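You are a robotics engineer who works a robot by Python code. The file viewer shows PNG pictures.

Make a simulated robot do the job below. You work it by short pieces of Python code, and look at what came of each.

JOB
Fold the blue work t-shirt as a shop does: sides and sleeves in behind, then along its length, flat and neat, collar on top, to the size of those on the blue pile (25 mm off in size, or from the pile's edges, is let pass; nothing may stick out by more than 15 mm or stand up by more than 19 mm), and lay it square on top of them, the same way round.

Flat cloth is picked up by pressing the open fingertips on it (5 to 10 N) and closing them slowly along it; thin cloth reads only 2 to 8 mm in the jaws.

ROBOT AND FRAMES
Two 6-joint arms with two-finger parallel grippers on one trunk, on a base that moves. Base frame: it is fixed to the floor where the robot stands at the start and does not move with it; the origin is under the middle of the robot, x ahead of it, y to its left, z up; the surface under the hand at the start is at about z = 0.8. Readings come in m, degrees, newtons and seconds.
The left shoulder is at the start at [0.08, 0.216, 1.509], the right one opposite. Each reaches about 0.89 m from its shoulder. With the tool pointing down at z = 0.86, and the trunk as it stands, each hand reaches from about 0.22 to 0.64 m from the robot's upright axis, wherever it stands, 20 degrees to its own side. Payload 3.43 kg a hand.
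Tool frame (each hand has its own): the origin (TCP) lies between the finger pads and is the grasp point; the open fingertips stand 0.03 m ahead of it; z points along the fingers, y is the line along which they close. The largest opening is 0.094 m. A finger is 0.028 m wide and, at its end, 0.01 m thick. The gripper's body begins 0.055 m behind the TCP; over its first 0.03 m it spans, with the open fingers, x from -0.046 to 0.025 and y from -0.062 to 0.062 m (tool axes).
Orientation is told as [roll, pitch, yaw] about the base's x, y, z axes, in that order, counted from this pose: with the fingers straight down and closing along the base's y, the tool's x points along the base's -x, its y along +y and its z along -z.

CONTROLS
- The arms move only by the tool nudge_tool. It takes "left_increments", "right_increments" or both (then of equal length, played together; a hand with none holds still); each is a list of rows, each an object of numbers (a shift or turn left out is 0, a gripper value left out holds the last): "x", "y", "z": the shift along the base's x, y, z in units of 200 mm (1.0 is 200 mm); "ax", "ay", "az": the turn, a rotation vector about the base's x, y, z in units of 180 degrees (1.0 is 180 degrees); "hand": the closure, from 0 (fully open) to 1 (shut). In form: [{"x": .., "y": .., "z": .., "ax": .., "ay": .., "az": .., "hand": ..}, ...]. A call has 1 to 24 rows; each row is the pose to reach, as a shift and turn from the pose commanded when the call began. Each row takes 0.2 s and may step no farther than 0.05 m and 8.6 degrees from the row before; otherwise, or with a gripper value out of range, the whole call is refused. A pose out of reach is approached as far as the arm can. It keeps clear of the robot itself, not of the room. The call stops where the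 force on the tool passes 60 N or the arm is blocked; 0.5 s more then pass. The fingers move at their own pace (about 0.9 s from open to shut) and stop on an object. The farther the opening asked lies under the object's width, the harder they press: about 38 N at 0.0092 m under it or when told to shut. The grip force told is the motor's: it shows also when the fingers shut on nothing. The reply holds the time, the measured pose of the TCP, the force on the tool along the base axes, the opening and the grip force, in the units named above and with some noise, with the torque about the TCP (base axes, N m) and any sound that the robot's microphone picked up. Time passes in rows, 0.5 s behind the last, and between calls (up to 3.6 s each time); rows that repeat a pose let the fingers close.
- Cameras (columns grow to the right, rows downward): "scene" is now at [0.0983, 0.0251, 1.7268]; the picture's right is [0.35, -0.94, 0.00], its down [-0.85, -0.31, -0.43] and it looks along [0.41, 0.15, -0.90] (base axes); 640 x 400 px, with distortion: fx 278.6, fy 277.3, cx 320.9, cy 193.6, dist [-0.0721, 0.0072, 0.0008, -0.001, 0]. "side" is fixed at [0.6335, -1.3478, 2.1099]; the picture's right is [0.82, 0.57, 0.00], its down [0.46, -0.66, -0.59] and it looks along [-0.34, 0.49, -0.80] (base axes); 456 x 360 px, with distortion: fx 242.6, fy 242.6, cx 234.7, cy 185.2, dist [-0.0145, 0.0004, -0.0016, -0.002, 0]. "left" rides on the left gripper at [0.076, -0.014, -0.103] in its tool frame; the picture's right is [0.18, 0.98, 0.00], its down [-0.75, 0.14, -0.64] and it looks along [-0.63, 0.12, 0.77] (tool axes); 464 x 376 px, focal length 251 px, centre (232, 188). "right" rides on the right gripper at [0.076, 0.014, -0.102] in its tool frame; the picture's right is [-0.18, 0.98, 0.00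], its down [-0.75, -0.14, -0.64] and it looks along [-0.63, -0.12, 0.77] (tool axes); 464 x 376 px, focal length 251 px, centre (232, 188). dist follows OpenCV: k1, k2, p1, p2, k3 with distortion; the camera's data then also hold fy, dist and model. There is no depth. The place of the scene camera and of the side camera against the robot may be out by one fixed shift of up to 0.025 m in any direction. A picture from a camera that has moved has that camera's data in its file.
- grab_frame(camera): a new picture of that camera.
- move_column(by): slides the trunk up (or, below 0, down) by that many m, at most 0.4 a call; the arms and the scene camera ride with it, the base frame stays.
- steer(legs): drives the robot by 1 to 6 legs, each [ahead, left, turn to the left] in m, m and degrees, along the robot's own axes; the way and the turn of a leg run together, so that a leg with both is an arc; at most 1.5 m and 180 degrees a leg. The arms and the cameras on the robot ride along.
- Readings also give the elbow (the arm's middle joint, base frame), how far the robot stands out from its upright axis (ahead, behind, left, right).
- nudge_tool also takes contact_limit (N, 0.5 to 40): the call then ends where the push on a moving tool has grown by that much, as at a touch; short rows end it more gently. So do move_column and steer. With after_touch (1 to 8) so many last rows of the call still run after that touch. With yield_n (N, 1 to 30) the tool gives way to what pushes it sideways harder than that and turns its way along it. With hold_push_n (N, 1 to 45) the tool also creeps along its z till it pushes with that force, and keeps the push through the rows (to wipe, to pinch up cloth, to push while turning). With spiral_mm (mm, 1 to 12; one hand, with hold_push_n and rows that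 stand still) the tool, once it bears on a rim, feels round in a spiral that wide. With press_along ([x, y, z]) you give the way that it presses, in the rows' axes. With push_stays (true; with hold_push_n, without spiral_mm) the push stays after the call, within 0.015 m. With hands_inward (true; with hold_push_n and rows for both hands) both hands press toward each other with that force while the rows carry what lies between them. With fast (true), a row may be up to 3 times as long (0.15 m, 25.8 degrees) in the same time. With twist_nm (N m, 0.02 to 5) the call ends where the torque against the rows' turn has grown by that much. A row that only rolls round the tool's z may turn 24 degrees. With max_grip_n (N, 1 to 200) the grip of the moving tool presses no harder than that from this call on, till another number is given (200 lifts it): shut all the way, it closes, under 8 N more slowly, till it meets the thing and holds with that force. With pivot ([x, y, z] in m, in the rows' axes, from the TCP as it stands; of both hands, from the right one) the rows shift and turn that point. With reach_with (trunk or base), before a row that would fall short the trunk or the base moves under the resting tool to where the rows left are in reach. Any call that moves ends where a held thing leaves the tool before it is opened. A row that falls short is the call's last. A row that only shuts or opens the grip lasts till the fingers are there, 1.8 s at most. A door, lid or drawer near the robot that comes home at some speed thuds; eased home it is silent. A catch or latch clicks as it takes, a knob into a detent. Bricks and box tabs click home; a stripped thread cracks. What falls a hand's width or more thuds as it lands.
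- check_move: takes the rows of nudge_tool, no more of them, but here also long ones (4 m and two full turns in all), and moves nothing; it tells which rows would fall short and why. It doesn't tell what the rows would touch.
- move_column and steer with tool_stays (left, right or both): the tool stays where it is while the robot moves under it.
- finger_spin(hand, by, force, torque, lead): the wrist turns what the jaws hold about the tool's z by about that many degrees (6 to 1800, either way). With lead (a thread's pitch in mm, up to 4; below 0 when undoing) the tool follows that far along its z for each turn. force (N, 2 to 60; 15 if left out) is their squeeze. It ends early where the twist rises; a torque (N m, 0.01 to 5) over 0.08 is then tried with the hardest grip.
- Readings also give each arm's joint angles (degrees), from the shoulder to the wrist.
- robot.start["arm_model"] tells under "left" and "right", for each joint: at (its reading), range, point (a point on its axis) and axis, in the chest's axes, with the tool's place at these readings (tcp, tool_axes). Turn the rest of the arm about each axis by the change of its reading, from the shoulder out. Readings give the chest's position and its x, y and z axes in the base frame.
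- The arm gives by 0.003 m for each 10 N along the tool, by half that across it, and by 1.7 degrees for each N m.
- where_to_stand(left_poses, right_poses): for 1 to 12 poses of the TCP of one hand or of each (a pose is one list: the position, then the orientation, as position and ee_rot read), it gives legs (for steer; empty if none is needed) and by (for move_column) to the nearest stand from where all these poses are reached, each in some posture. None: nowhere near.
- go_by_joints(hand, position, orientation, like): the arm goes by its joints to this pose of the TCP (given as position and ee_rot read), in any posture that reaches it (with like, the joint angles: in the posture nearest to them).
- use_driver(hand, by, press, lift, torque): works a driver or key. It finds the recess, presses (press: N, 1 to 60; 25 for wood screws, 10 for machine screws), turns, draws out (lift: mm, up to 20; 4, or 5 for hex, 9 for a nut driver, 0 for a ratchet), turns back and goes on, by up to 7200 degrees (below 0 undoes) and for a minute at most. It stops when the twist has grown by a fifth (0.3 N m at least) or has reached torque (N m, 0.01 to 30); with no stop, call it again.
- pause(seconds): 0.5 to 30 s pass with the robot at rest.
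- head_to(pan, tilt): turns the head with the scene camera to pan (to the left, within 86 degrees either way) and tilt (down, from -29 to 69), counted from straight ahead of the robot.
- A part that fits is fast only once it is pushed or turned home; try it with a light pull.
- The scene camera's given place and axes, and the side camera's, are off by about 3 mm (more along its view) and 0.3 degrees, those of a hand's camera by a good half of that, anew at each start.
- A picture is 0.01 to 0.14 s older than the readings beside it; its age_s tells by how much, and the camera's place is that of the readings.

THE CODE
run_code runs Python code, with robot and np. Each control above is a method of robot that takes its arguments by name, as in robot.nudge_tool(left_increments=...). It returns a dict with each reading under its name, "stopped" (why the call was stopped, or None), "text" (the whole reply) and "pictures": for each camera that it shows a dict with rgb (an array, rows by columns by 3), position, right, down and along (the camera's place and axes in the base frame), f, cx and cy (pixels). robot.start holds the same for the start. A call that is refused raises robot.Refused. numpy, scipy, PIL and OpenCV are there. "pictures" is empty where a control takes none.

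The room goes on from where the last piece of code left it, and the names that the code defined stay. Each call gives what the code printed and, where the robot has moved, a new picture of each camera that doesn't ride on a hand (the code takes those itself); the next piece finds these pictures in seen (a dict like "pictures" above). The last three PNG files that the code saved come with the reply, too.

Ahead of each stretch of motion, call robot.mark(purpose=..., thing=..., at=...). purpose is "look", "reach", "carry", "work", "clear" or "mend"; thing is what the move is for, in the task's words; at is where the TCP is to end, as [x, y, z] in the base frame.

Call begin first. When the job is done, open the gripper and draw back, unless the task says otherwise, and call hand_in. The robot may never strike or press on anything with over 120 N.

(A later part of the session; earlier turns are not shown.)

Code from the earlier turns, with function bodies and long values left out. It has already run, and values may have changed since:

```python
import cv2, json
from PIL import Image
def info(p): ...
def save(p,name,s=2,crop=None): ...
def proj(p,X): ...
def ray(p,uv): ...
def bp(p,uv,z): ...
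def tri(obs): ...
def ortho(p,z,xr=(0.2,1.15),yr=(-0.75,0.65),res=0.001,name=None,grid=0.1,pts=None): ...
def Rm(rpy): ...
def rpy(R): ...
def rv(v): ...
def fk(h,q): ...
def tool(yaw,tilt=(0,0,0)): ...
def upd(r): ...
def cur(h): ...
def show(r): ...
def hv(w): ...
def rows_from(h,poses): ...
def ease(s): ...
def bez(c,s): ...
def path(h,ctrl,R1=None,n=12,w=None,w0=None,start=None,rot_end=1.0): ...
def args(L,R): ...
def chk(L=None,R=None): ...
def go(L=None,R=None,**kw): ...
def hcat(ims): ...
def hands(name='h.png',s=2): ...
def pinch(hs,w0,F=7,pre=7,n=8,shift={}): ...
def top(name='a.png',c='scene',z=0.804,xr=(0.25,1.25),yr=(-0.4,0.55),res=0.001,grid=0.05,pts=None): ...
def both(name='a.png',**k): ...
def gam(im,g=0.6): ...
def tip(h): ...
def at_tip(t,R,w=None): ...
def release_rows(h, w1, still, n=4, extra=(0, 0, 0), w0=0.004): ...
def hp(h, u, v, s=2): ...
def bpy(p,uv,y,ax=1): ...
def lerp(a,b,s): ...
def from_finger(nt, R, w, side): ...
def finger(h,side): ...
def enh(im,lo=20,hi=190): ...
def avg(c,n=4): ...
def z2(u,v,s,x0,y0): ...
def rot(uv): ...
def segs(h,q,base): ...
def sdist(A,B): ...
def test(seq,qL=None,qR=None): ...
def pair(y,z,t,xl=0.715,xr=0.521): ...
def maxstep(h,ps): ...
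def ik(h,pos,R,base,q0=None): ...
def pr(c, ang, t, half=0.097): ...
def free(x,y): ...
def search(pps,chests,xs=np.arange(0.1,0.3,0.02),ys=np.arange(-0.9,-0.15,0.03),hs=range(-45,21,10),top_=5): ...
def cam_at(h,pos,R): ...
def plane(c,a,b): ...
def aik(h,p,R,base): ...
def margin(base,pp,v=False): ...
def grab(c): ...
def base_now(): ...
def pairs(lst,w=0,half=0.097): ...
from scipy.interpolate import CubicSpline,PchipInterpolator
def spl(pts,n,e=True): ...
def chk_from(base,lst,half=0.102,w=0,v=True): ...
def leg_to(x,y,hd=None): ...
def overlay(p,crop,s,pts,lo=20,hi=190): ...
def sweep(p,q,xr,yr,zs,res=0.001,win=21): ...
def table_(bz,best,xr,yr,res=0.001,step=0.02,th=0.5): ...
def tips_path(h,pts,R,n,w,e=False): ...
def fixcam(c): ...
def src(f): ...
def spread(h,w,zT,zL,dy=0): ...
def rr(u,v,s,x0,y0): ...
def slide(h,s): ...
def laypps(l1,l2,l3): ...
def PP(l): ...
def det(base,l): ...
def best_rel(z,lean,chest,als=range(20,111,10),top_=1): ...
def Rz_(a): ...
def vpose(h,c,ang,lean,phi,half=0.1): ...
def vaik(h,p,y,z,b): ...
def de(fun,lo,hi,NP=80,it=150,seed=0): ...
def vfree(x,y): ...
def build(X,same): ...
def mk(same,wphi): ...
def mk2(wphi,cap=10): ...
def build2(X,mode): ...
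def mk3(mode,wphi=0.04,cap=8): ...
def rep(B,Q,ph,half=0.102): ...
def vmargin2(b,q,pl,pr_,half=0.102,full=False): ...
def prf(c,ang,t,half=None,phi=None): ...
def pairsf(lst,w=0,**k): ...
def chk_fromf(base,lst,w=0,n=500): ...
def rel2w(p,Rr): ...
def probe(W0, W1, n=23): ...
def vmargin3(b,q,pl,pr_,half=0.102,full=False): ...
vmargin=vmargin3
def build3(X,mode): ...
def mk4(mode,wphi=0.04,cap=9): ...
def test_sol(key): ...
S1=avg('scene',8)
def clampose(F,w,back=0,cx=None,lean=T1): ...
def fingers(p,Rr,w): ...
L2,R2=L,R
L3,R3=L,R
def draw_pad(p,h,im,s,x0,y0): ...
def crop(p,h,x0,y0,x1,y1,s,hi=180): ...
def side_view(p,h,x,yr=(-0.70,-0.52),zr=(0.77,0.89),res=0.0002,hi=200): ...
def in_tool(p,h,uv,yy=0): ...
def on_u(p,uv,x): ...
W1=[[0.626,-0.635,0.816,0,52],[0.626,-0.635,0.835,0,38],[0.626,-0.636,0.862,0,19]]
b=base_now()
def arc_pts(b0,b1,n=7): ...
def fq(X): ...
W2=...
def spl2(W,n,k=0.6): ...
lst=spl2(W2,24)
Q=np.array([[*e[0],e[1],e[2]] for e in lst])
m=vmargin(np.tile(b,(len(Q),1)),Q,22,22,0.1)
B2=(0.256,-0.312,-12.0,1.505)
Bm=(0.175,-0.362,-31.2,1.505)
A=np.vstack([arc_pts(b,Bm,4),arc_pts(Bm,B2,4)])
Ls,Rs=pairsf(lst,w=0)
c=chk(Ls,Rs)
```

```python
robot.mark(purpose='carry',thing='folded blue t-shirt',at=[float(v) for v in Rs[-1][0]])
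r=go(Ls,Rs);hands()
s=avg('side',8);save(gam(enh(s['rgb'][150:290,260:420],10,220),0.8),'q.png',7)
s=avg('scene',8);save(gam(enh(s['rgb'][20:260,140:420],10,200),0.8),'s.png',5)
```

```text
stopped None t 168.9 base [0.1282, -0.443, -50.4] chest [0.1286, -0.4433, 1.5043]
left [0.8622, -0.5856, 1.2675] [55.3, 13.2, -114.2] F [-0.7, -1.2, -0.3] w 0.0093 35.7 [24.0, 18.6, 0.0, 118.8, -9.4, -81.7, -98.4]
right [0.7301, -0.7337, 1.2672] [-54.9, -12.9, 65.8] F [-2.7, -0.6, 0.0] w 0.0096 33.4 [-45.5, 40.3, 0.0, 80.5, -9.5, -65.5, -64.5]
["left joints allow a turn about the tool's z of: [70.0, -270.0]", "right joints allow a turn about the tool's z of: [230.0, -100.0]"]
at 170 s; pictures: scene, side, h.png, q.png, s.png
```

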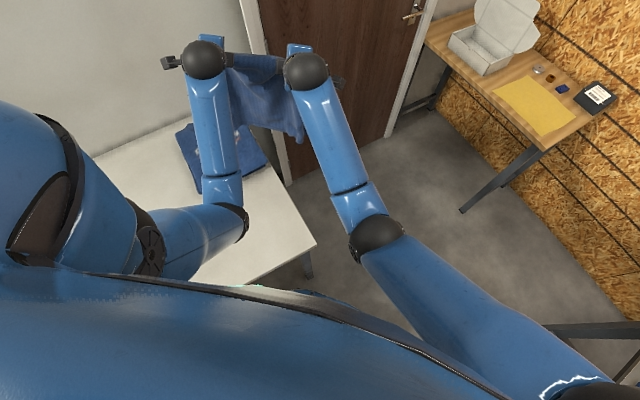

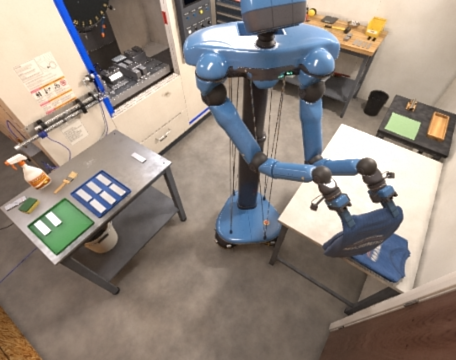

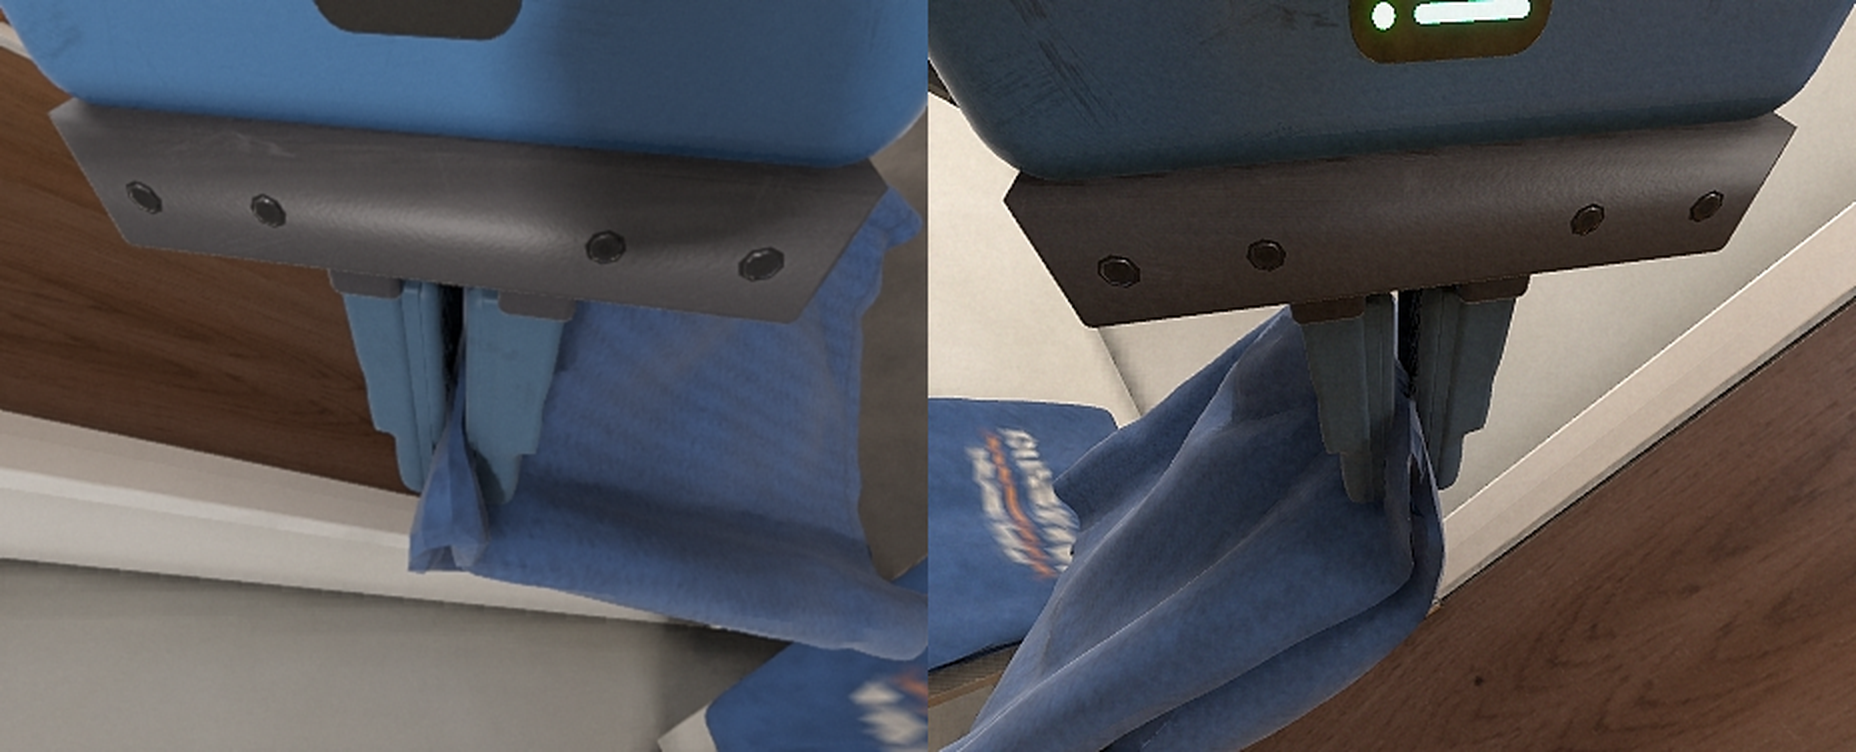

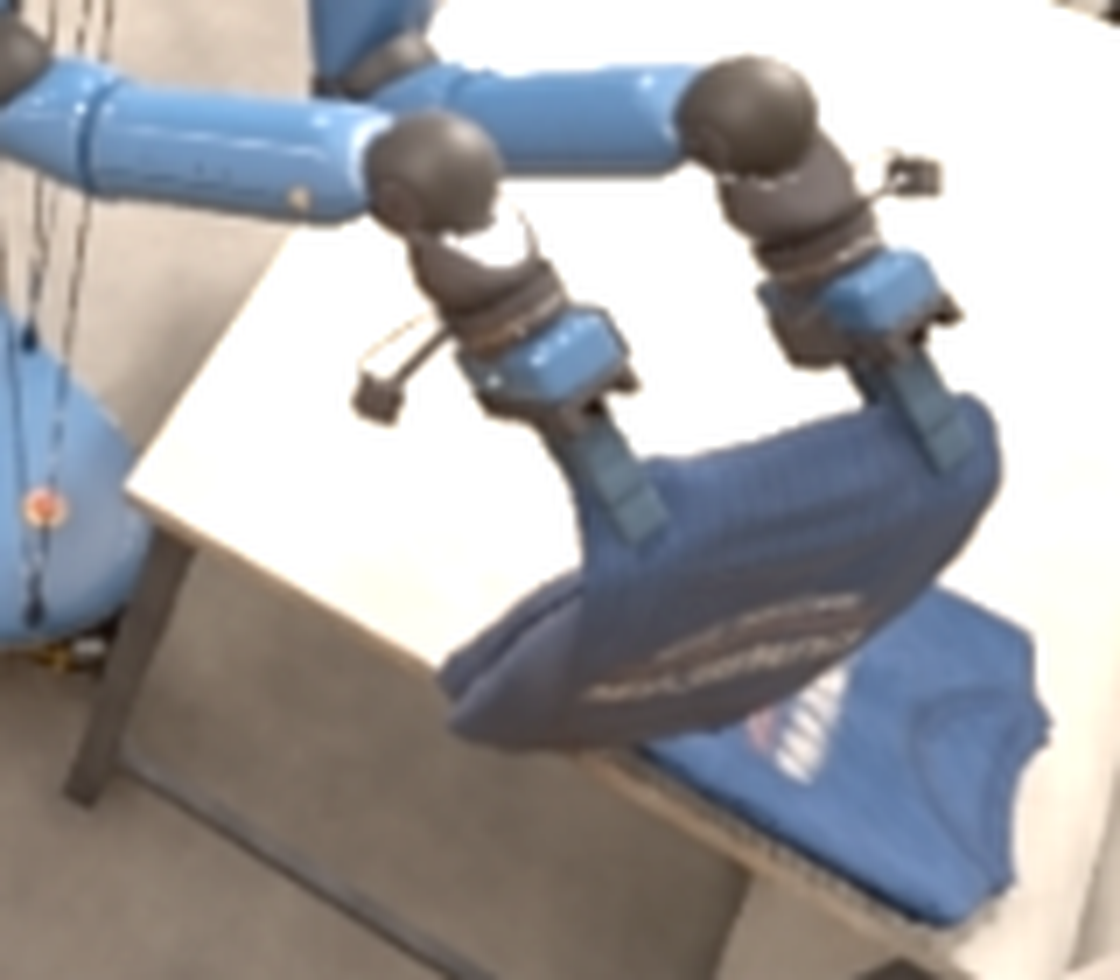

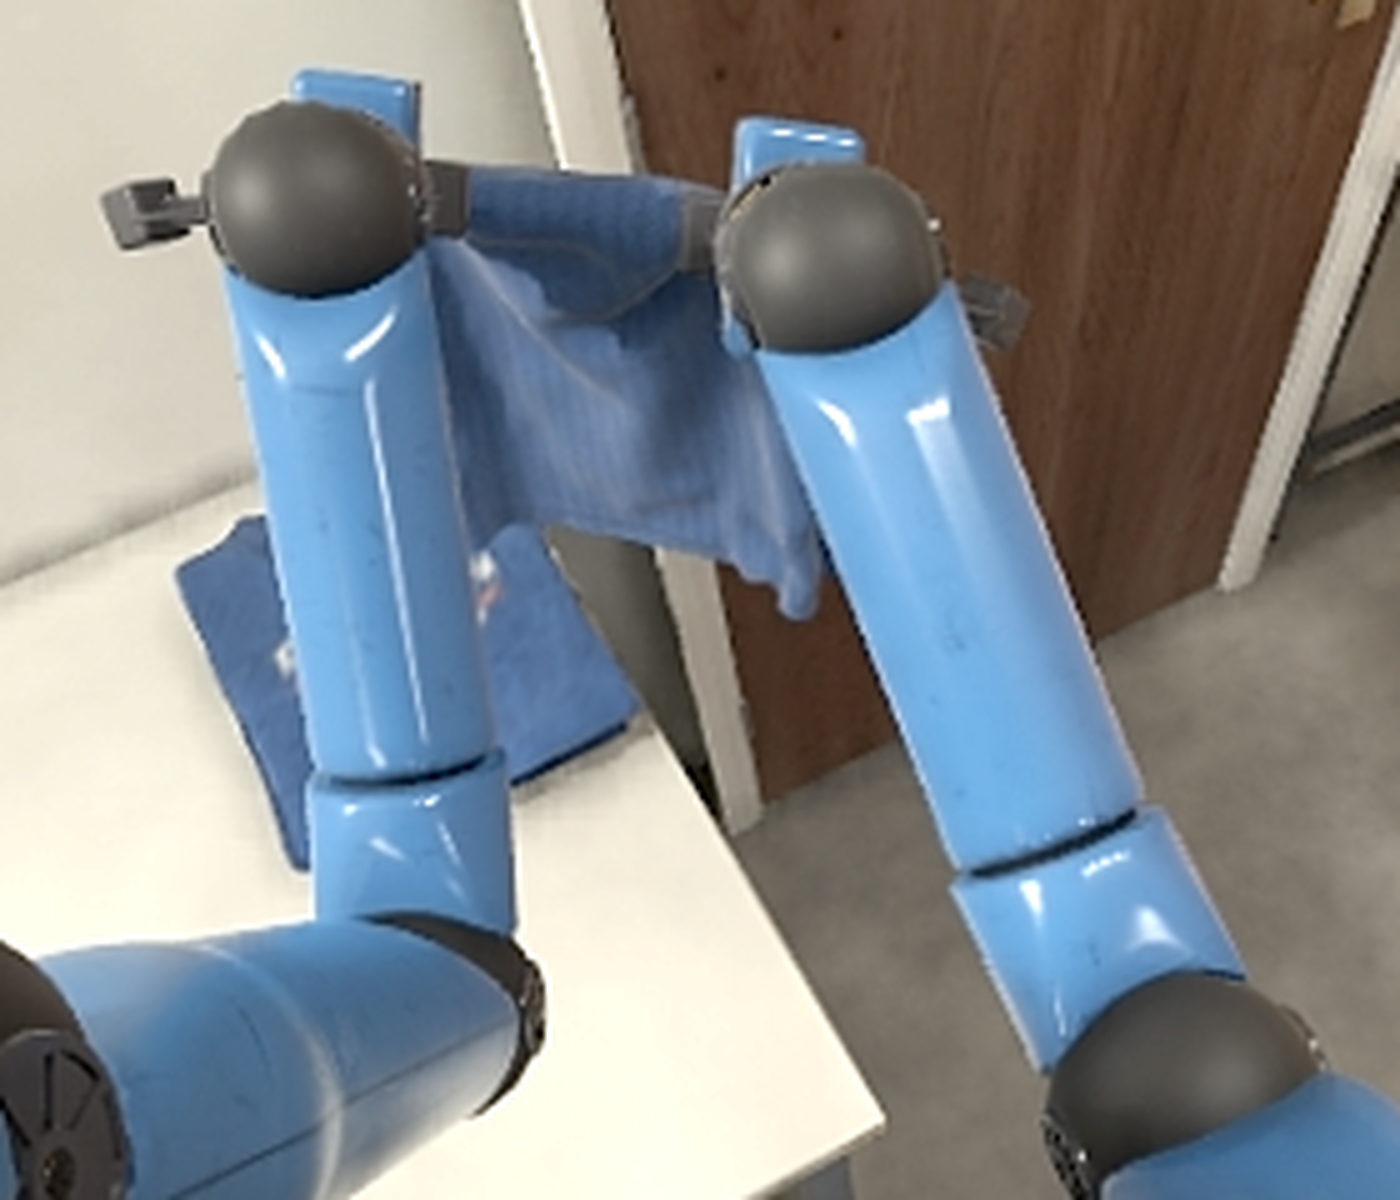

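```python
def plane_view(p,O,ea,eb,ar,br,res=0.0005,marks=()):
    a=np.arange(ar[0],ar[1],res);b_=np.arange(br[0],br[1],res);A_,B_=np.meshgrid(a,b_)
    uv=proj(p,O+A_[...,None]*ea+B_[...,None]*eb).astype(np.float32)
    im=np.ascontiguousarray(gam(enh(cv2.remap(p['rgb'],uv[...,0],uv[...,1],cv2.INTER_CUBIC),10,220),0.8));ov=im.copy()
    for x in np.arange(np.ceil(ar[0]*50)/50,ar[1],0.02):
        c=int((x-ar[0])/res);cv2.line(ov,(c,0),(c,im.shape[0]),(255,255,0),1)
    for x in np.arange(np.ceil(br[0]*50)/50,br[1],0.02):
        c=int((x-br[0])/res);cv2.line(ov,(0,c),(im.shape[1],c),(255,255,0),1)
    im=cv2.addWeighted(im,0.75,ov,0.25,0)
    for x in np.arange(np.ceil(ar[0]*25)/25,ar[1],0.04): cv2.putText(im,'%.2f'%x,(int((x-ar[0])/res)+2,12),0,0.45,(255,0,0),1)
    for x in np.arange(np.ceil(br[0]*25)/25,br[1],0.04): cv2.putText(im,'%.2f'%x,(2,int((x-br[0])/res)-2),0,0.45,(255,0,0),1)
    for m in marks: cv2.circle(im,(int(((m-O)@ea-ar[0])/res),int(((m-O)@eb-br[0])/res)),4,(255,0,0),-1)
    return im
tl,tr=tip('left'),tip('right');O=(tl+tr)/2;u=(tl-tr)/np.linalg.norm(tl-tr);n_=cur('right')[1][:,1];n_=n_*np.sign(n_[2]);z0=np.cross(u,n_);z0*=np.sign(z0@cur('right')[1][:,2])
print(O,np.linalg.norm(tl-tr))
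Sd=fixcam('side')
save(plane_view(Sd,O+0.008*n_,u,z0,(-0.2,0.2),(-0.1,0.1),0.0004,(tl+0.008*n_,tr+0.008*n_)),'q.png',1)
def arc_leg(b0,b1):
    dth=b1[2]-b0[2];ch=rv([0,0,-(b0[2]+dth/2)])@[b1[0]-b0[0],b1[1]-b0[1],0];k=np.radians(dth/2)/np.sin(np.radians(dth/2)) if abs(dth)>0.01 else 1
    return [round(float(ch[0]*k),4),round(float(ch[1]*k),4),round(float(dth),2)]
legs=[arc_leg(base_now(),Bm),arc_leg(Bm,B2)];print(legs)
```

```text
[ 0.82018082 -0.66620101  1.25062903] 0.19853729551971588
[[-0.0176, 0.0923, 19.2], [0.0572, 0.0767, 19.2]]
at 170 s; pictures: q.png
```

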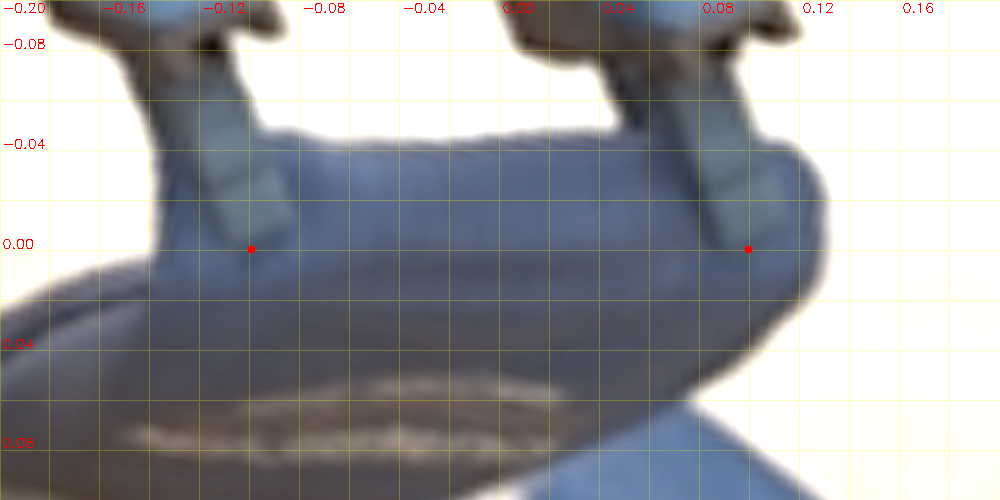

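```python
robot.mark(purpose='carry',thing='folded blue t-shirt',at=[float(v) for v in cur('right')[0]])
r=upd(robot.steer(legs=legs,tool_stays='both'));show(r)
print(tip('left'),tip('right'),np.linalg.norm(tip('left')-tip('right')))
hands()
s=avg('scene',8);S2=s;save(gam(enh(s['rgb'],10,220),0.9),'s.png',2)
```

```text
stopped None t 176.2 base [0.2566, -0.312, -11.8] chest [0.2546, -0.3135, 1.5043]
left [0.8616, -0.5863, 1.2683] [55.1, 13.0, -114.1] F [-1.4, -1.1, -1.4] w 0.0093 35.8 [-41.1, 36.8, 0.0, 87.1, -31.5, -76.5, -74.2]
right [0.7289, -0.7339, 1.2675] [-55.2, -13.1, 66.3] F [-0.4, -1.6, -0.8] w 0.0096 32.6 [16.8, 8.7, 0.0, 134.0, 11.5, -87.3, -82.5]
[ 0.8856365  -0.59282221  1.25157555] [ 0.75301666 -0.74024846  1.25082416] 0.19830049911876196
at 177 s; pictures: scene, side, h.png, s.png
```

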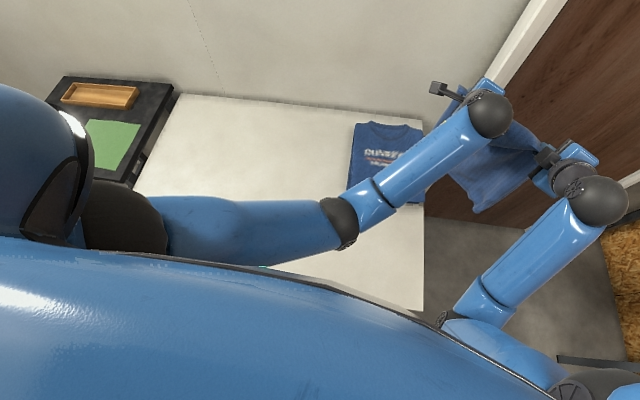

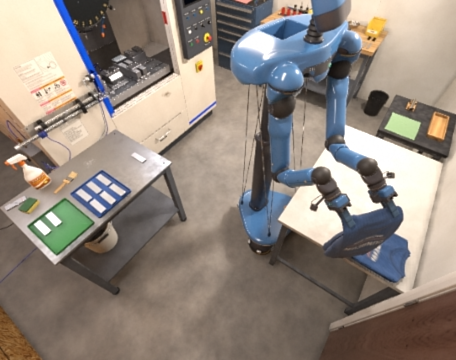

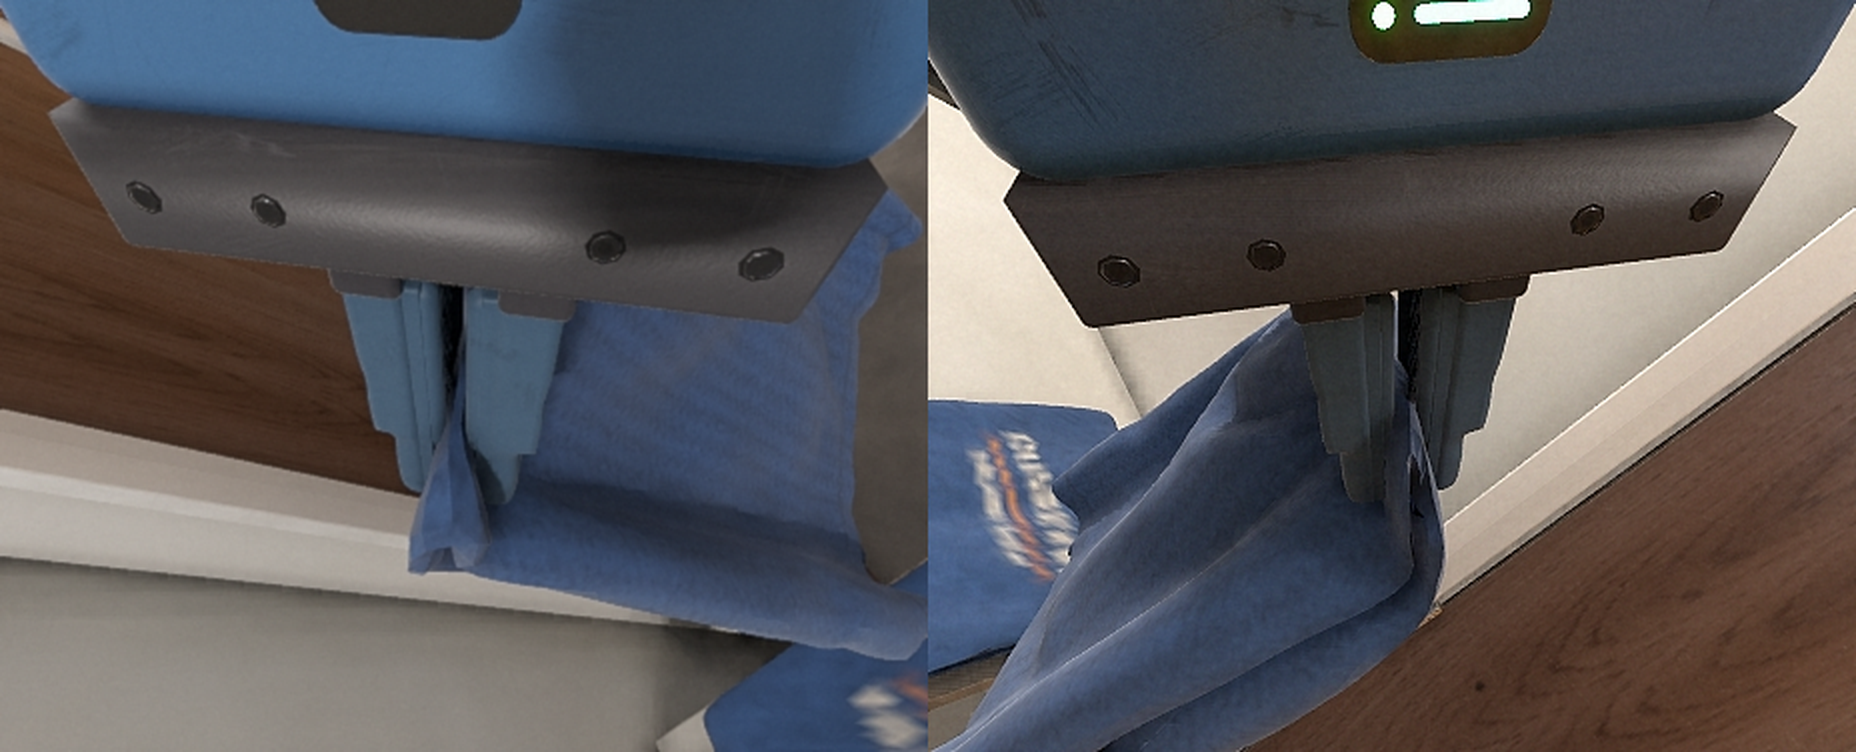

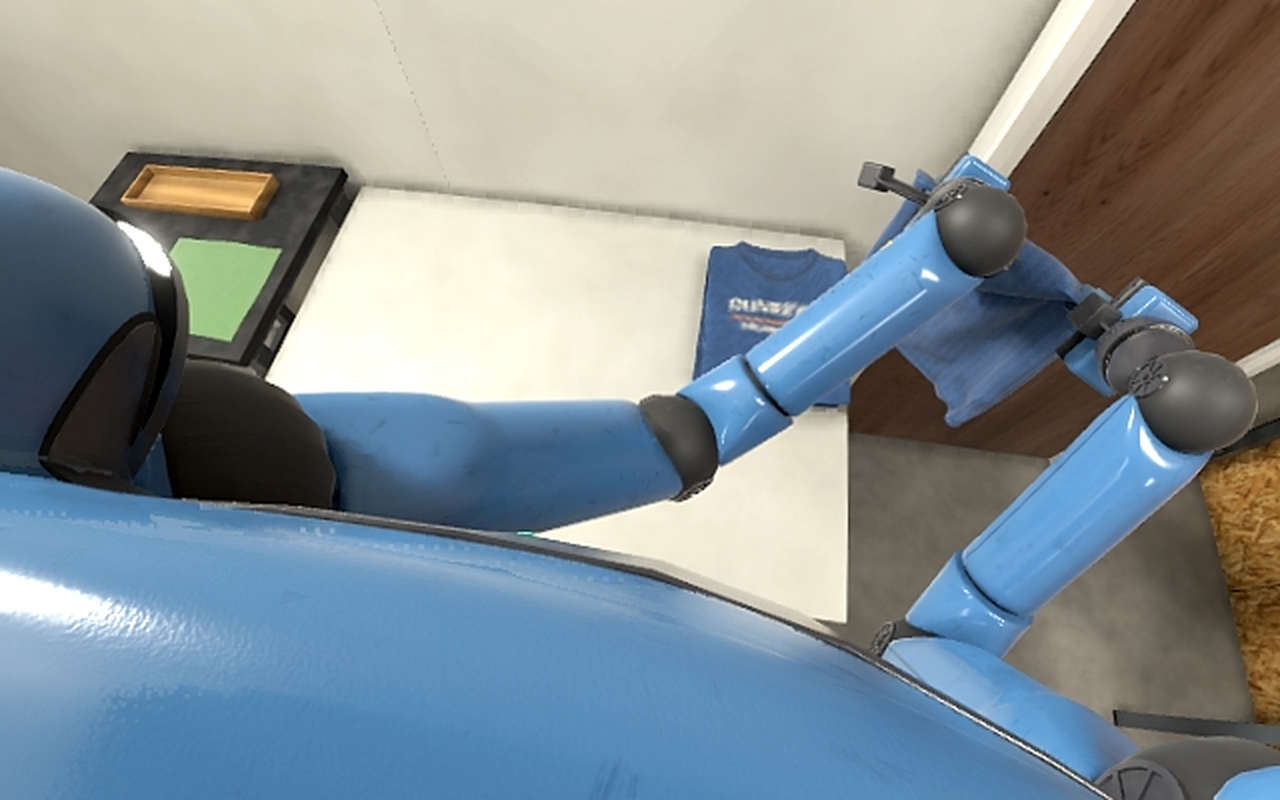

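```python
def cam_at(h,pos,rot):
    p=grab(h);P0,Rr=cur(h);Rn=Rm(rot);T=Rn@Rr.T;q=dict(p)
    q['position']=np.array(pos)+T@(np.array(p['position'])-P0)
    for k in('right','down','along'): q[k]=T@np.array(p[k])
    return q
cl=cam_at('left',[0.7142,-0.6447,1.0447],[-20.2,21.0,172.5]);cr=cam_at('right',[0.515,-0.6448,1.0447],[20.6,-20.5,-7.8])
for nm,uv in[('near right',(390,617)),('near edge',(450,608)),('near edge',(600,622)),('near edge',(730,655)),('left',(765,690)),('left',(767,750)),('right',(385,640)),('right',(368,750))]:
    print('L',nm,np.round(bp(cl,hp('left',*uv),0.83),3))
print('L table edge',[np.round(bp(cl,hp('left',*uv),0.80),3) for uv in[(383,570),(357,750)]])
for nm,uv in[('near left',(1159,538)),('far left',(1197,392)),('left',(1178,460)),('near top',(1250,507))]:
    print('R',nm,np.round(bp(cr,hp('right',*uv),0.83),3))
print('near-left tri',tri([(cl,hp('left',757,668)),(cr,hp('right',1162,542))]))
for nm,p,uvs in[('L2',L2,[(750,740),(745,705),(700,697),(600,712)]),('L3',L3,[(750,740),(745,685),(690,667),(560,690),(420,745)])]:
    print(nm,[np.round(bp(p,hp('left',*uv),0.83),3).tolist() for uv in uvs])
Rn=avg('right',4)
print('R now',[np.round(bp(Rn,hp('right',*uv),0.83),3).tolist() for uv in[(930,401),(1030,406),(1105,412),(930,660),(1020,635)]])
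im=[ortho(S1,0.833,(0.74,1.22),(-0.68,-0.28),0.0006,grid=0.05),ortho(S2,0.833,(0.74,1.22),(-0.68,-0.28),0.0006,grid=0.05),ortho(Rn,0.833,(0.74,1.22),(-0.68,-0.28),0.0006,grid=0.05)]
save(hcat([gam(enh(i,10,220),0.9) for i in im]),'a.png',1)
print('S2 table corner',bp(S2,z2(847,621,2,0,0),0.8),bp(S2,z2(845,240,2,0,0),0.8),'S1',bp(S1,z2(632,460,2,0,0),0.8),bp(S1,z2(444,143,2,0,0),0.8))
```

```text
L near right [ 0.805 -0.619  0.83 ]
L near edge [ 0.795 -0.582  0.83 ]
L near edge [ 0.79  -0.477  0.83 ]
L near edge [ 0.798 -0.374  0.83 ]
L left [ 0.817 -0.344  0.83 ]
L left [ 0.854 -0.343  0.83 ]
L right [ 0.818 -0.619  0.83 ]
L right [ 0.875 -0.616  0.83 ]
L table edge [array([ 0.782, -0.625,  0.8  ]), array([ 0.887, -0.618,  0.8  ])]
R near left [ 0.81  -0.352  0.83 ]
R far left [ 1.121 -0.338  0.83 ]
R left [ 0.944 -0.344  0.83 ]
R near top [ 0.793 -0.456  0.83 ]
near-left tri (array([ 0.80345757, -0.35456452,  0.83038115]), [array([2. , 0.4]), array([1.3, 0.1])])
L2 [[0.827, -0.32, 0.83], [0.804, -0.333, 0.83], [0.791, -0.424, 0.83], [0.786, -0.545, 0.83]]
L3 [[0.839, -0.317, 0.83], [0.807, -0.329, 0.83], [0.792, -0.43, 0.83], [0.793, -0.557, 0.83], [0.801, -0.622, 0.83]]
R now [[0.911, -0.349, 0.83], [1.013, -0.342, 0.83], [1.116, -0.339, 0.83], [0.862, -0.608, 0.83], [0.926, -0.61, 0.83]]
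S2 table corner [ 0.43491901 -0.62296822  0.8       ] [ 1.20250839 -0.62664617  0.8       ] S1 [ 0.42783244 -0.61577693  0.8       ] [ 1.19163771 -0.61737887  0.8       ]
at 177 s; pictures: none, as the robot has not moved
```

View a.png

```text
The path a.png is not an absolute path, it should start with `/`. Maybe you meant /a.png?
```

```python
save(hcat([gam(enh(i,10,220),0.9) for i in im]),'b.png',1)
```

```text
at 177 s; pictures: none, as the robot has not moved
```

```python
import os
print(os.getcwd(),[(f,os.path.getsize(f)) for f in os.listdir('.') if f.endswith('.png')],hcat(im).shape)
save(hcat([gam(enh(i,10,220),0.9) for i in im])[::2,::2],'c.png',1)
```

```text
/workdir/runs/start0 [('r.png', 478450), ('a.png', 1156630), ('c.png', 759605), ('s.png', 861186), ('h.png', 1316462), ('l.png', 831300), ('q.png', 253037), ('b.png', 1156630)] (800, 2001, 3)
at 177 s; pictures: c.png
```

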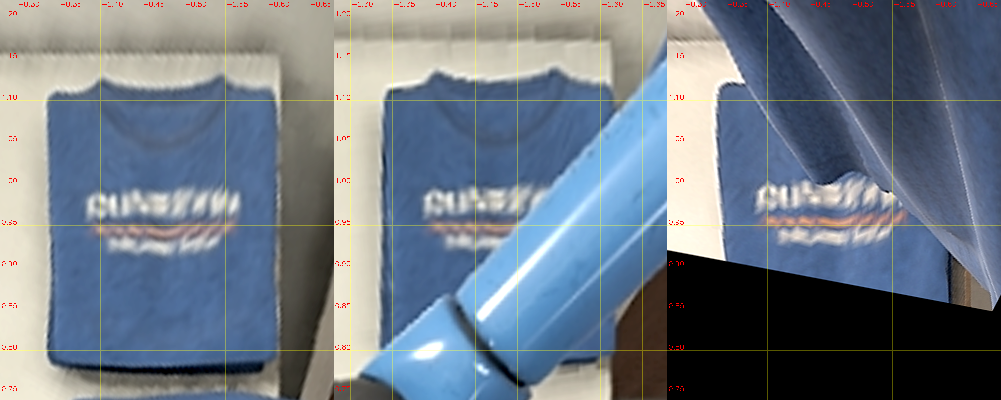

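```python
HALF=0.0995;YC=-0.474
W3=[[0.8195,-0.6665,1.251,48,-53],[0.96,-0.555,1.262,72,-64],[1.12,YC,1.268,90,-72]]
lst=spl2(W3,20,0.9);b=base_now()
Q=np.array([[*e[0],e[1],e[2]] for e in lst]);print(np.round(vmargin(np.tile(b,(len(Q),1)),Q,22,22,0.1)))
Ls,Rs=pairsf(lst,w=0)
print(maxstep('left',Ls),maxstep('right',Rs));c=chk(Ls,Rs)
if 'fall short' not in c['text']:
    robot.mark(purpose='carry',thing='folded blue t-shirt',at=[float(v) for v in Rs[-1][0]])
    r=go(Ls,Rs);hands()
    s=avg('side',8);save(gam(enh(s['rgb'][170:310,300:456],10,220),0.8),'q.png',7)
    s=avg('scene',8);save(gam(enh(s['rgb'][20:240,300:540],10,200),0.8),'s.png',5)
```

```text
[14. 15. 17. 19. 22. 24. 28. 31. 35. 40. 42. 43. 43. 43. 42. 38. 31. 25.
 19. 14.]
(np.float64(0.0183), np.float64(2.9)) (np.float64(0.0245), np.float64(2.9))
every row is in reach
stopped None t 181.7 base [0.2566, -0.312, -11.8] chest [0.2557, -0.313, 1.5043]
left [1.094, -0.3846, 1.2753] [73.0, 6.6, -69.2] F [1.8, -1.2, -0.7] w 0.0093 36.3 [-20.8, 54.3, 0.0, 44.6, -64.9, -60.5, -27.8]
right [1.0943, -0.5836, 1.2758] [-73.0, -6.7, 110.9] F [-1.5, -3.2, 0.0] w 0.0096 32.0 [-0.9, 54.2, 0.0, 44.8, 52.3, -42.3, -137.7]
["left joints allow a turn about the tool's z of: [140.0, -200.0]", "right joints allow a turn about the tool's z of: [310.0, -30.0]"]
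at 183 s; pictures: scene, side, h.png, q.png, s.png
```

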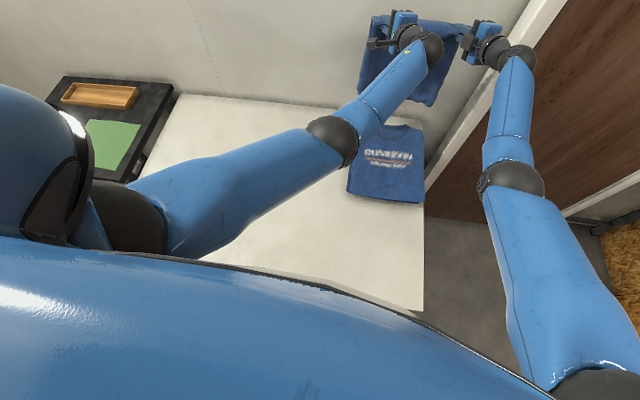

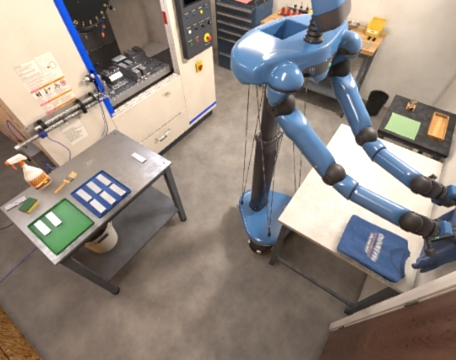

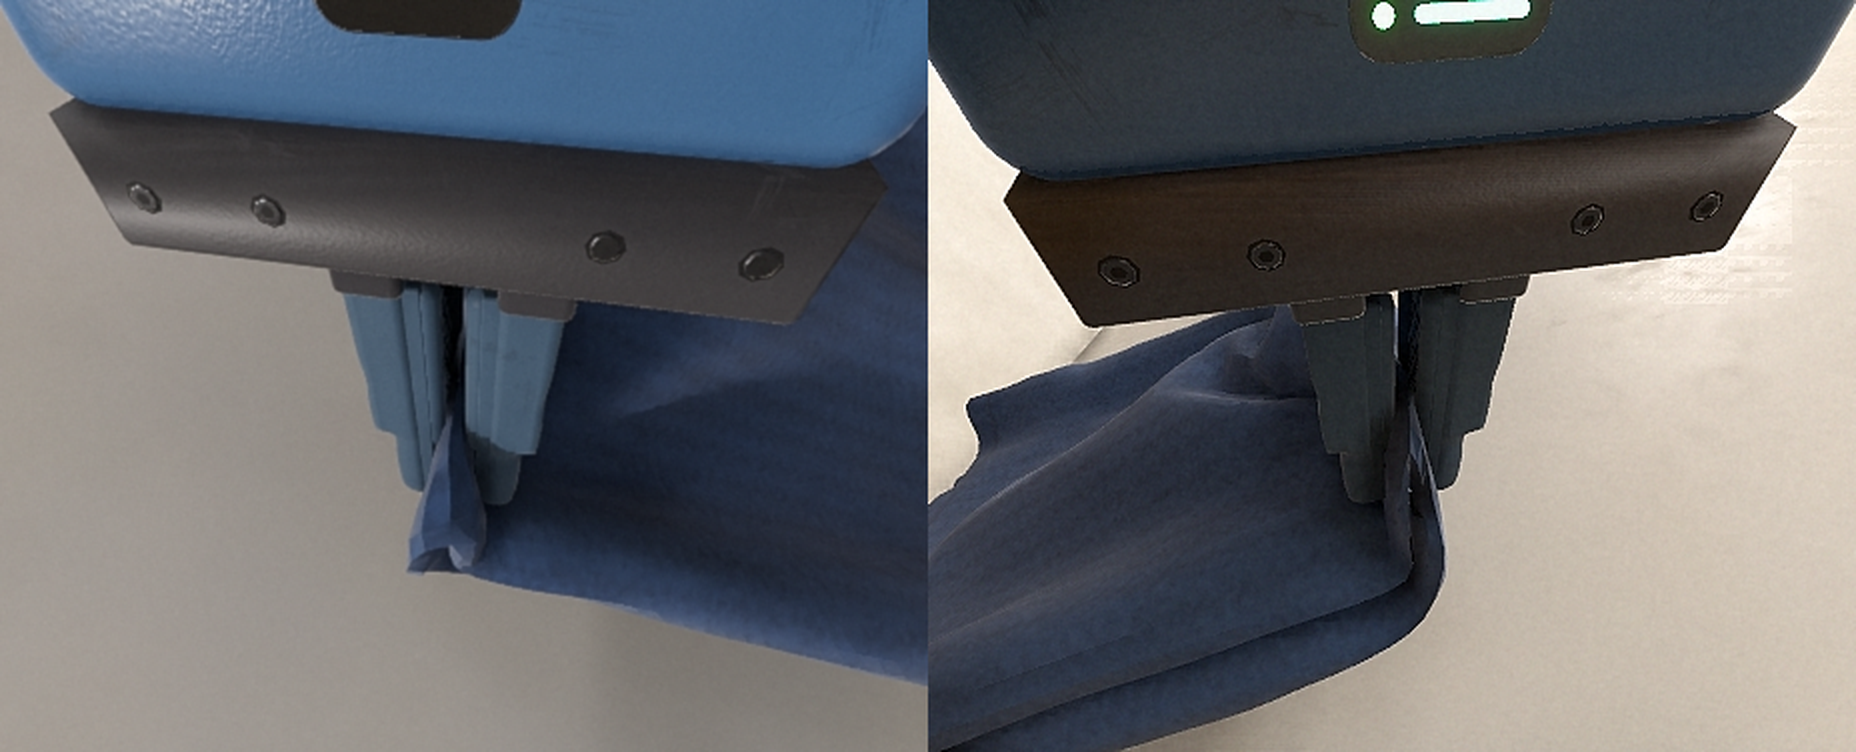

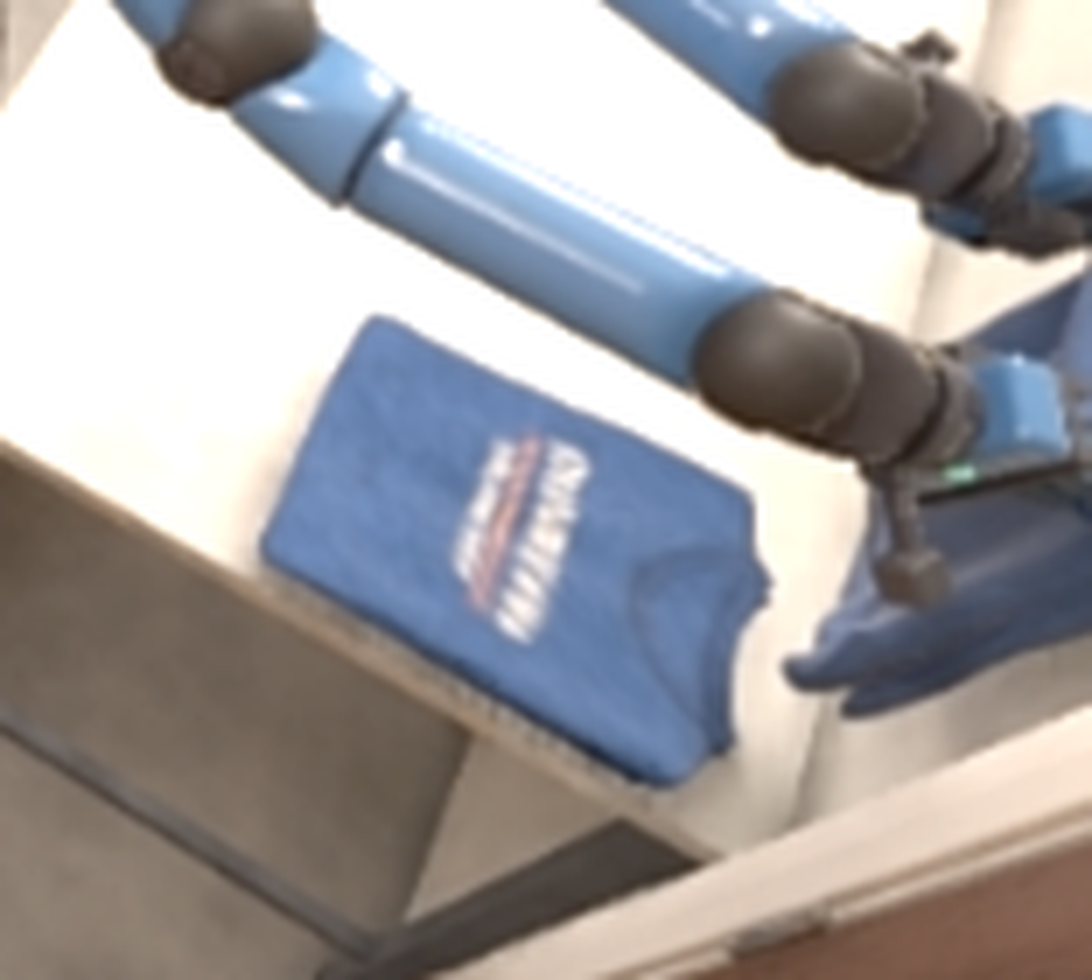

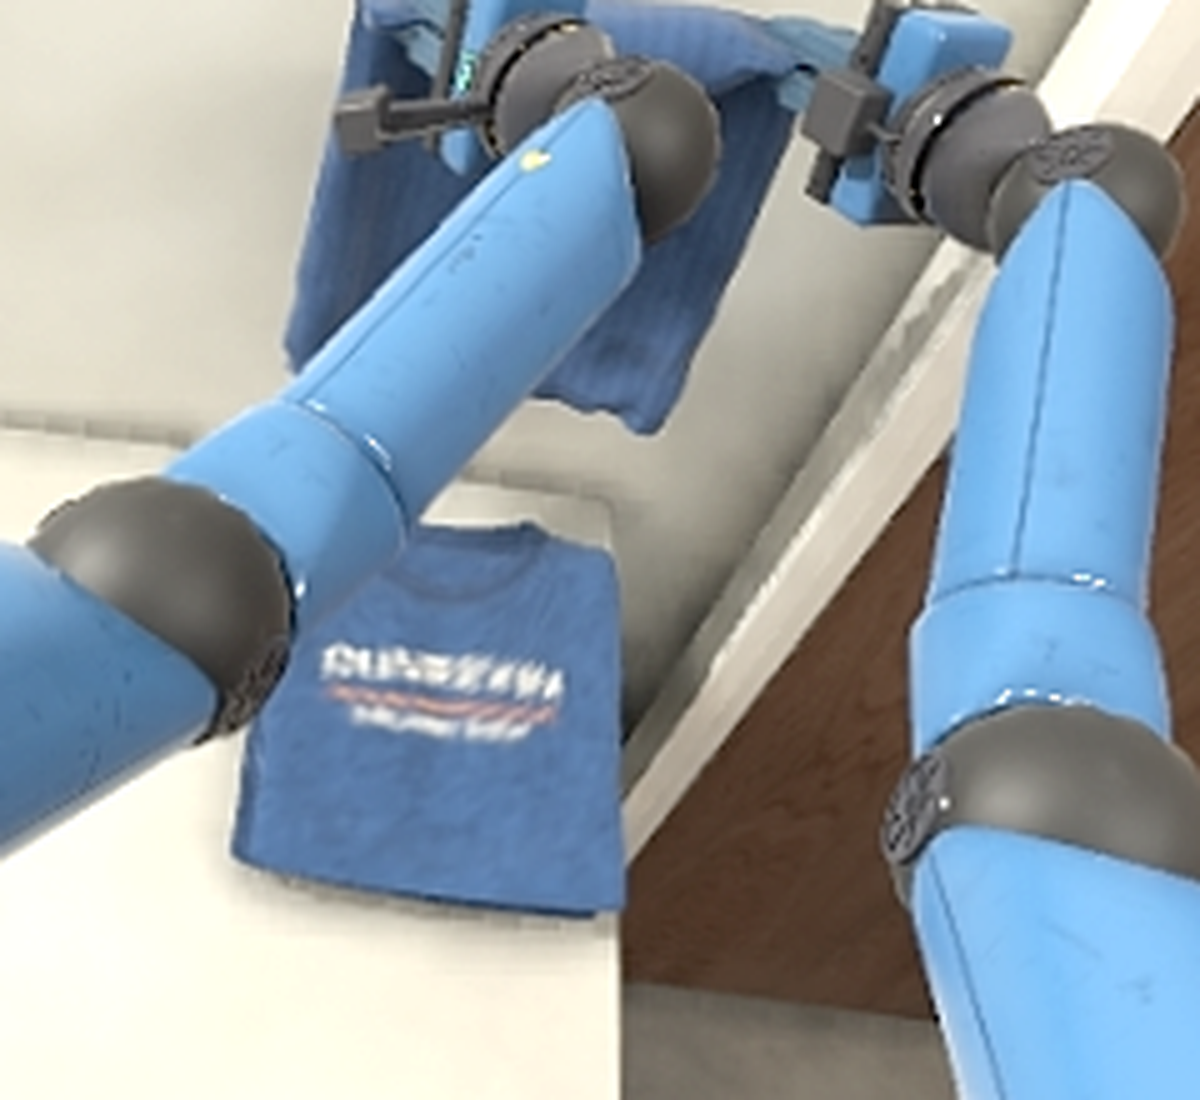

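```python
Sd=fixcam('side');S3=avg('scene',6);S3['position']=S3['position']+np.array([0.002,-0.003,0])
X,e=tri([(Sd,z2(790,668,7,300,170)),(S3,z2(645,432,5,300,20))]);print('hem right',X,e)
print('shoulder right',[np.round(bpy(Sd,z2(848,712,7,300,170),y),3) for y in(-0.60,-0.61,-0.62)])
print('hem left (scene)',[np.round(bpy(S3,z2(290,368,5,300,20),x,0),3) for x in(1.10,1.12,1.14)])
Rn=avg('right',4)
X,e=tri([(Rn,hp('right',968,402)),(S3,z2(290,368,5,300,20))]);print('hem left',X,e)
print('hem mid (scene)',[np.round(bpy(S3,z2(540,398,5,300,20),x,0),3) for x in(1.12,1.14,1.16)])
print('pile neck R',tri([(Sd,z2(732,745,7,300,170)),(S3,z2(527,522,5,300,20))]),'pile near right',tri([(Sd,z2(266,548,7,300,170)),(S3,z2(624,905,5,300,20))]),'pile near left',tri([(Sd,z2(378,317,7,300,170)),(S3,z2(236,850,5,300,20))]))
print('print',tri([(Sd,z2(578,450,7,300,170)),(S3,z2(322,648,5,300,20))]),tri([(Sd,z2(525,640,7,300,170)),(S3,z2(562,676,5,300,20))]))
Image.fromarray(ortho(S3,0.833,(0.74,1.22),(-0.68,-0.28),0.0006,grid=0.05)).save('a.png')
```

```text
hem right [ 1.09469221 -0.58661357  0.99579437] [array([-0.8,  0.1]), array([-0.2, -0.9])]
shoulder right [array([ 1.131, -0.6  ,  1.006]), array([ 1.125, -0.61 ,  1.021]), array([ 1.118, -0.62 ,  1.035])]
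hem left (scene) [array([ 1.1  , -0.335,  1.006]), array([ 1.12 , -0.336,  0.987]), array([ 1.14 , -0.336,  0.968])]
hem left [ 1.10647454 -0.33766156  0.9931458 ] [array([-4.8, -0.1]), array([0.4, 1.5])]
hem mid (scene) [array([ 1.12 , -0.516,  0.987]), array([ 1.14 , -0.521,  0.968]), array([ 1.16 , -0.526,  0.948])]
pile neck R (array([ 1.14817653, -0.54987282,  0.82204054]), [array([0.2, 0. ]), array([0.1, 0.2])]) pile near right (array([ 0.79726697, -0.61545303,  0.84434706]), [array([-0.3, -0. ]), array([-0.1, -0.4])]) pile near left (array([ 0.80666249, -0.34351542,  0.82352834]), [array([ 0.4, -0. ]), array([0.2, 0.6])])
print (array([ 0.97890458, -0.3889824 ,  0.84478849]), [array([ 0.2, -0. ]), array([0.1, 0.2])]) (array([ 0.9873345 , -0.57205525,  0.84140913]), [array([-0.5,  0. ]), array([-0.1, -0.6])])
at 183 s; pictures: a.png
```

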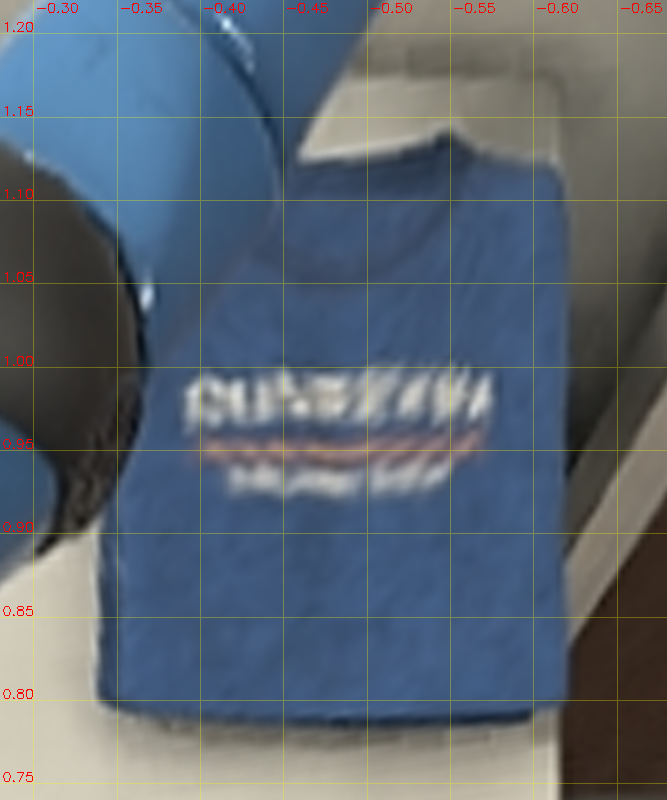

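```python
b=base_now()
W4=[[1.12,-0.474,1.268,90,-72],[1.141,-0.481,1.20,90,-72],[1.148,-0.484,1.14,90,-72],[1.14,-0.484,1.117,90,-72],[1.122,-0.484,1.105,90,-71],[1.09,-0.483,1.087,90,-69],[1.055,-0.482,1.063,90,-67]]
W5=[W4[-1],[1.02,-0.481,1.035,90,-65],[0.938,-0.478,0.962,90,-63],[0.868,-0.475,0.897,90,-64],[0.842,-0.474,0.871,90,-65],[0.830,-0.474,0.862,90,-66]]
Q=np.array(W4+W5[1:]+[[0.77,-0.474,0.862,90,-66]],float)
for cz in(1.26,1.28,1.30,1.32,1.34):
    bb=np.tile([b[0],b[1],b[2],cz],(len(Q),1));print(cz,np.round(vmargin(bb,Q,22,22,0.1)))
bb=np.tile([b[0],b[1],b[2],1.29],(len(Q),1));rep(bb,Q,22,0.1)
for q in Q[-2:]:
    for h,(p,Rr) in zip(('left','right'),prf(q[:3],q[3],q[4])):
        a=aik(h,p,Rr,(b[0],b[1],b[2],1.29));print(h,np.round(a['E'],3),np.round(a['seg'][1][1],3),{k:round(v) for k,v in a.items() if k[0]=='j'})
```

```text
1.26 [25. 14.  9. 11. 19. 33. 40. 36. 32. 27. 23. 21. 13.]
1.28 [26. 14.  8. 10. 17. 31. 41. 38. 34. 30. 26. 24. 13.]
1.3 [27. 14.  6.  8. 15. 29. 42. 39. 35. 30. 26. 24. 13.]
1.32 [27. 13.  4.  6. 13. 26. 39. 41. 37. 30. 26. 24. 13.]
1.34 [27. 12.  2.  3. 10. 23. 35. 43. 39. 30. 26. 24. 13.]
[1.12, -0.474, 1.268, 90.0, -72.0] [('Lreach', 26), ('Rreach', 27), ('Lj6', 42)]
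[1.141, -0.481, 1.2, 90.0, -72.0] [('Lreach', 14), ('Rreach', 15), ('Rj6s', 39)]
[1.148, -0.484, 1.14, 90.0, -72.0] [('Lreach', 7), ('Rreach', 7), ('Rj6s', 33)]
[1.14, -0.484, 1.117, 90.0, -72.0] [('Lreach', 9), ('Rreach', 10), ('Rj6s', 33)]
[1.122, -0.484, 1.105, 90.0, -71.0] [('Lreach', 16), ('Rreach', 19), ('Rj6s', 36)]
[1.09, -0.483, 1.087, 90.0, -69.0] [('Lreach', 30), ('Rreach', 35), ('Rj6s', 42)]
[1.055, -0.482, 1.063, 90.0, -67.0] [('Lj6', 42), ('gap', 43), ('Lreach', 43)]
[1.02, -0.481, 1.035, 90.0, -65.0] [('Lj6', 39), ('gap', 43), ('Lj1', 47)]
[0.938, -0.478, 0.962, 90.0, -63.0] [('Lj6', 35), ('Lj1', 39), ('gap', 43)]
[0.868, -0.475, 0.897, 90.0, -64.0] [('Lj1', 30), ('Lj6', 34), ('Lelb', 41)]
[0.842, -0.474, 0.871, 90.0, -65.0] [('Lj1', 26), ('Lj6', 33), ('Lelb', 37)]
[0.83, -0.474, 0.862, 90.0, -66.0] [('Lj1', 24), ('Lj6', 33), ('Rj7', 34)]
[0.77, -0.474, 0.862, 90.0, -66.0] [('Lj1', 13), ('Lj6', 26), ('Lelb', 32)]
left [ 0.442 -0.204  0.942] [ 0.631 -0.463  0.951] {'j1': -42, 'j2': 11, 'j4': 87, 'j5': -66, 'j6': 82, 'j7': -22}
right [ 0.33  -0.554  0.928] [ 0.631 -0.662  0.951] {'j1': -8, 'j2': 1, 'j4': 100, 'j5': -52, 'j6': 54, 'j7': 138}
left [ 0.415 -0.183  0.934] [ 0.571 -0.463  0.951] {'j1': -49, 'j2': 6, 'j4': 93, 'j5': -67, 'j6': 89, 'j7': -20}
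right [ 0.278 -0.534  0.926] [ 0.571 -0.662  0.951] {'j1': -12, 'j2': -8, 'j4': 109, 'j5': -54, 'j6': 57, 'j7': 140}
at 183 s; pictures: none, as the robot has not moved
```

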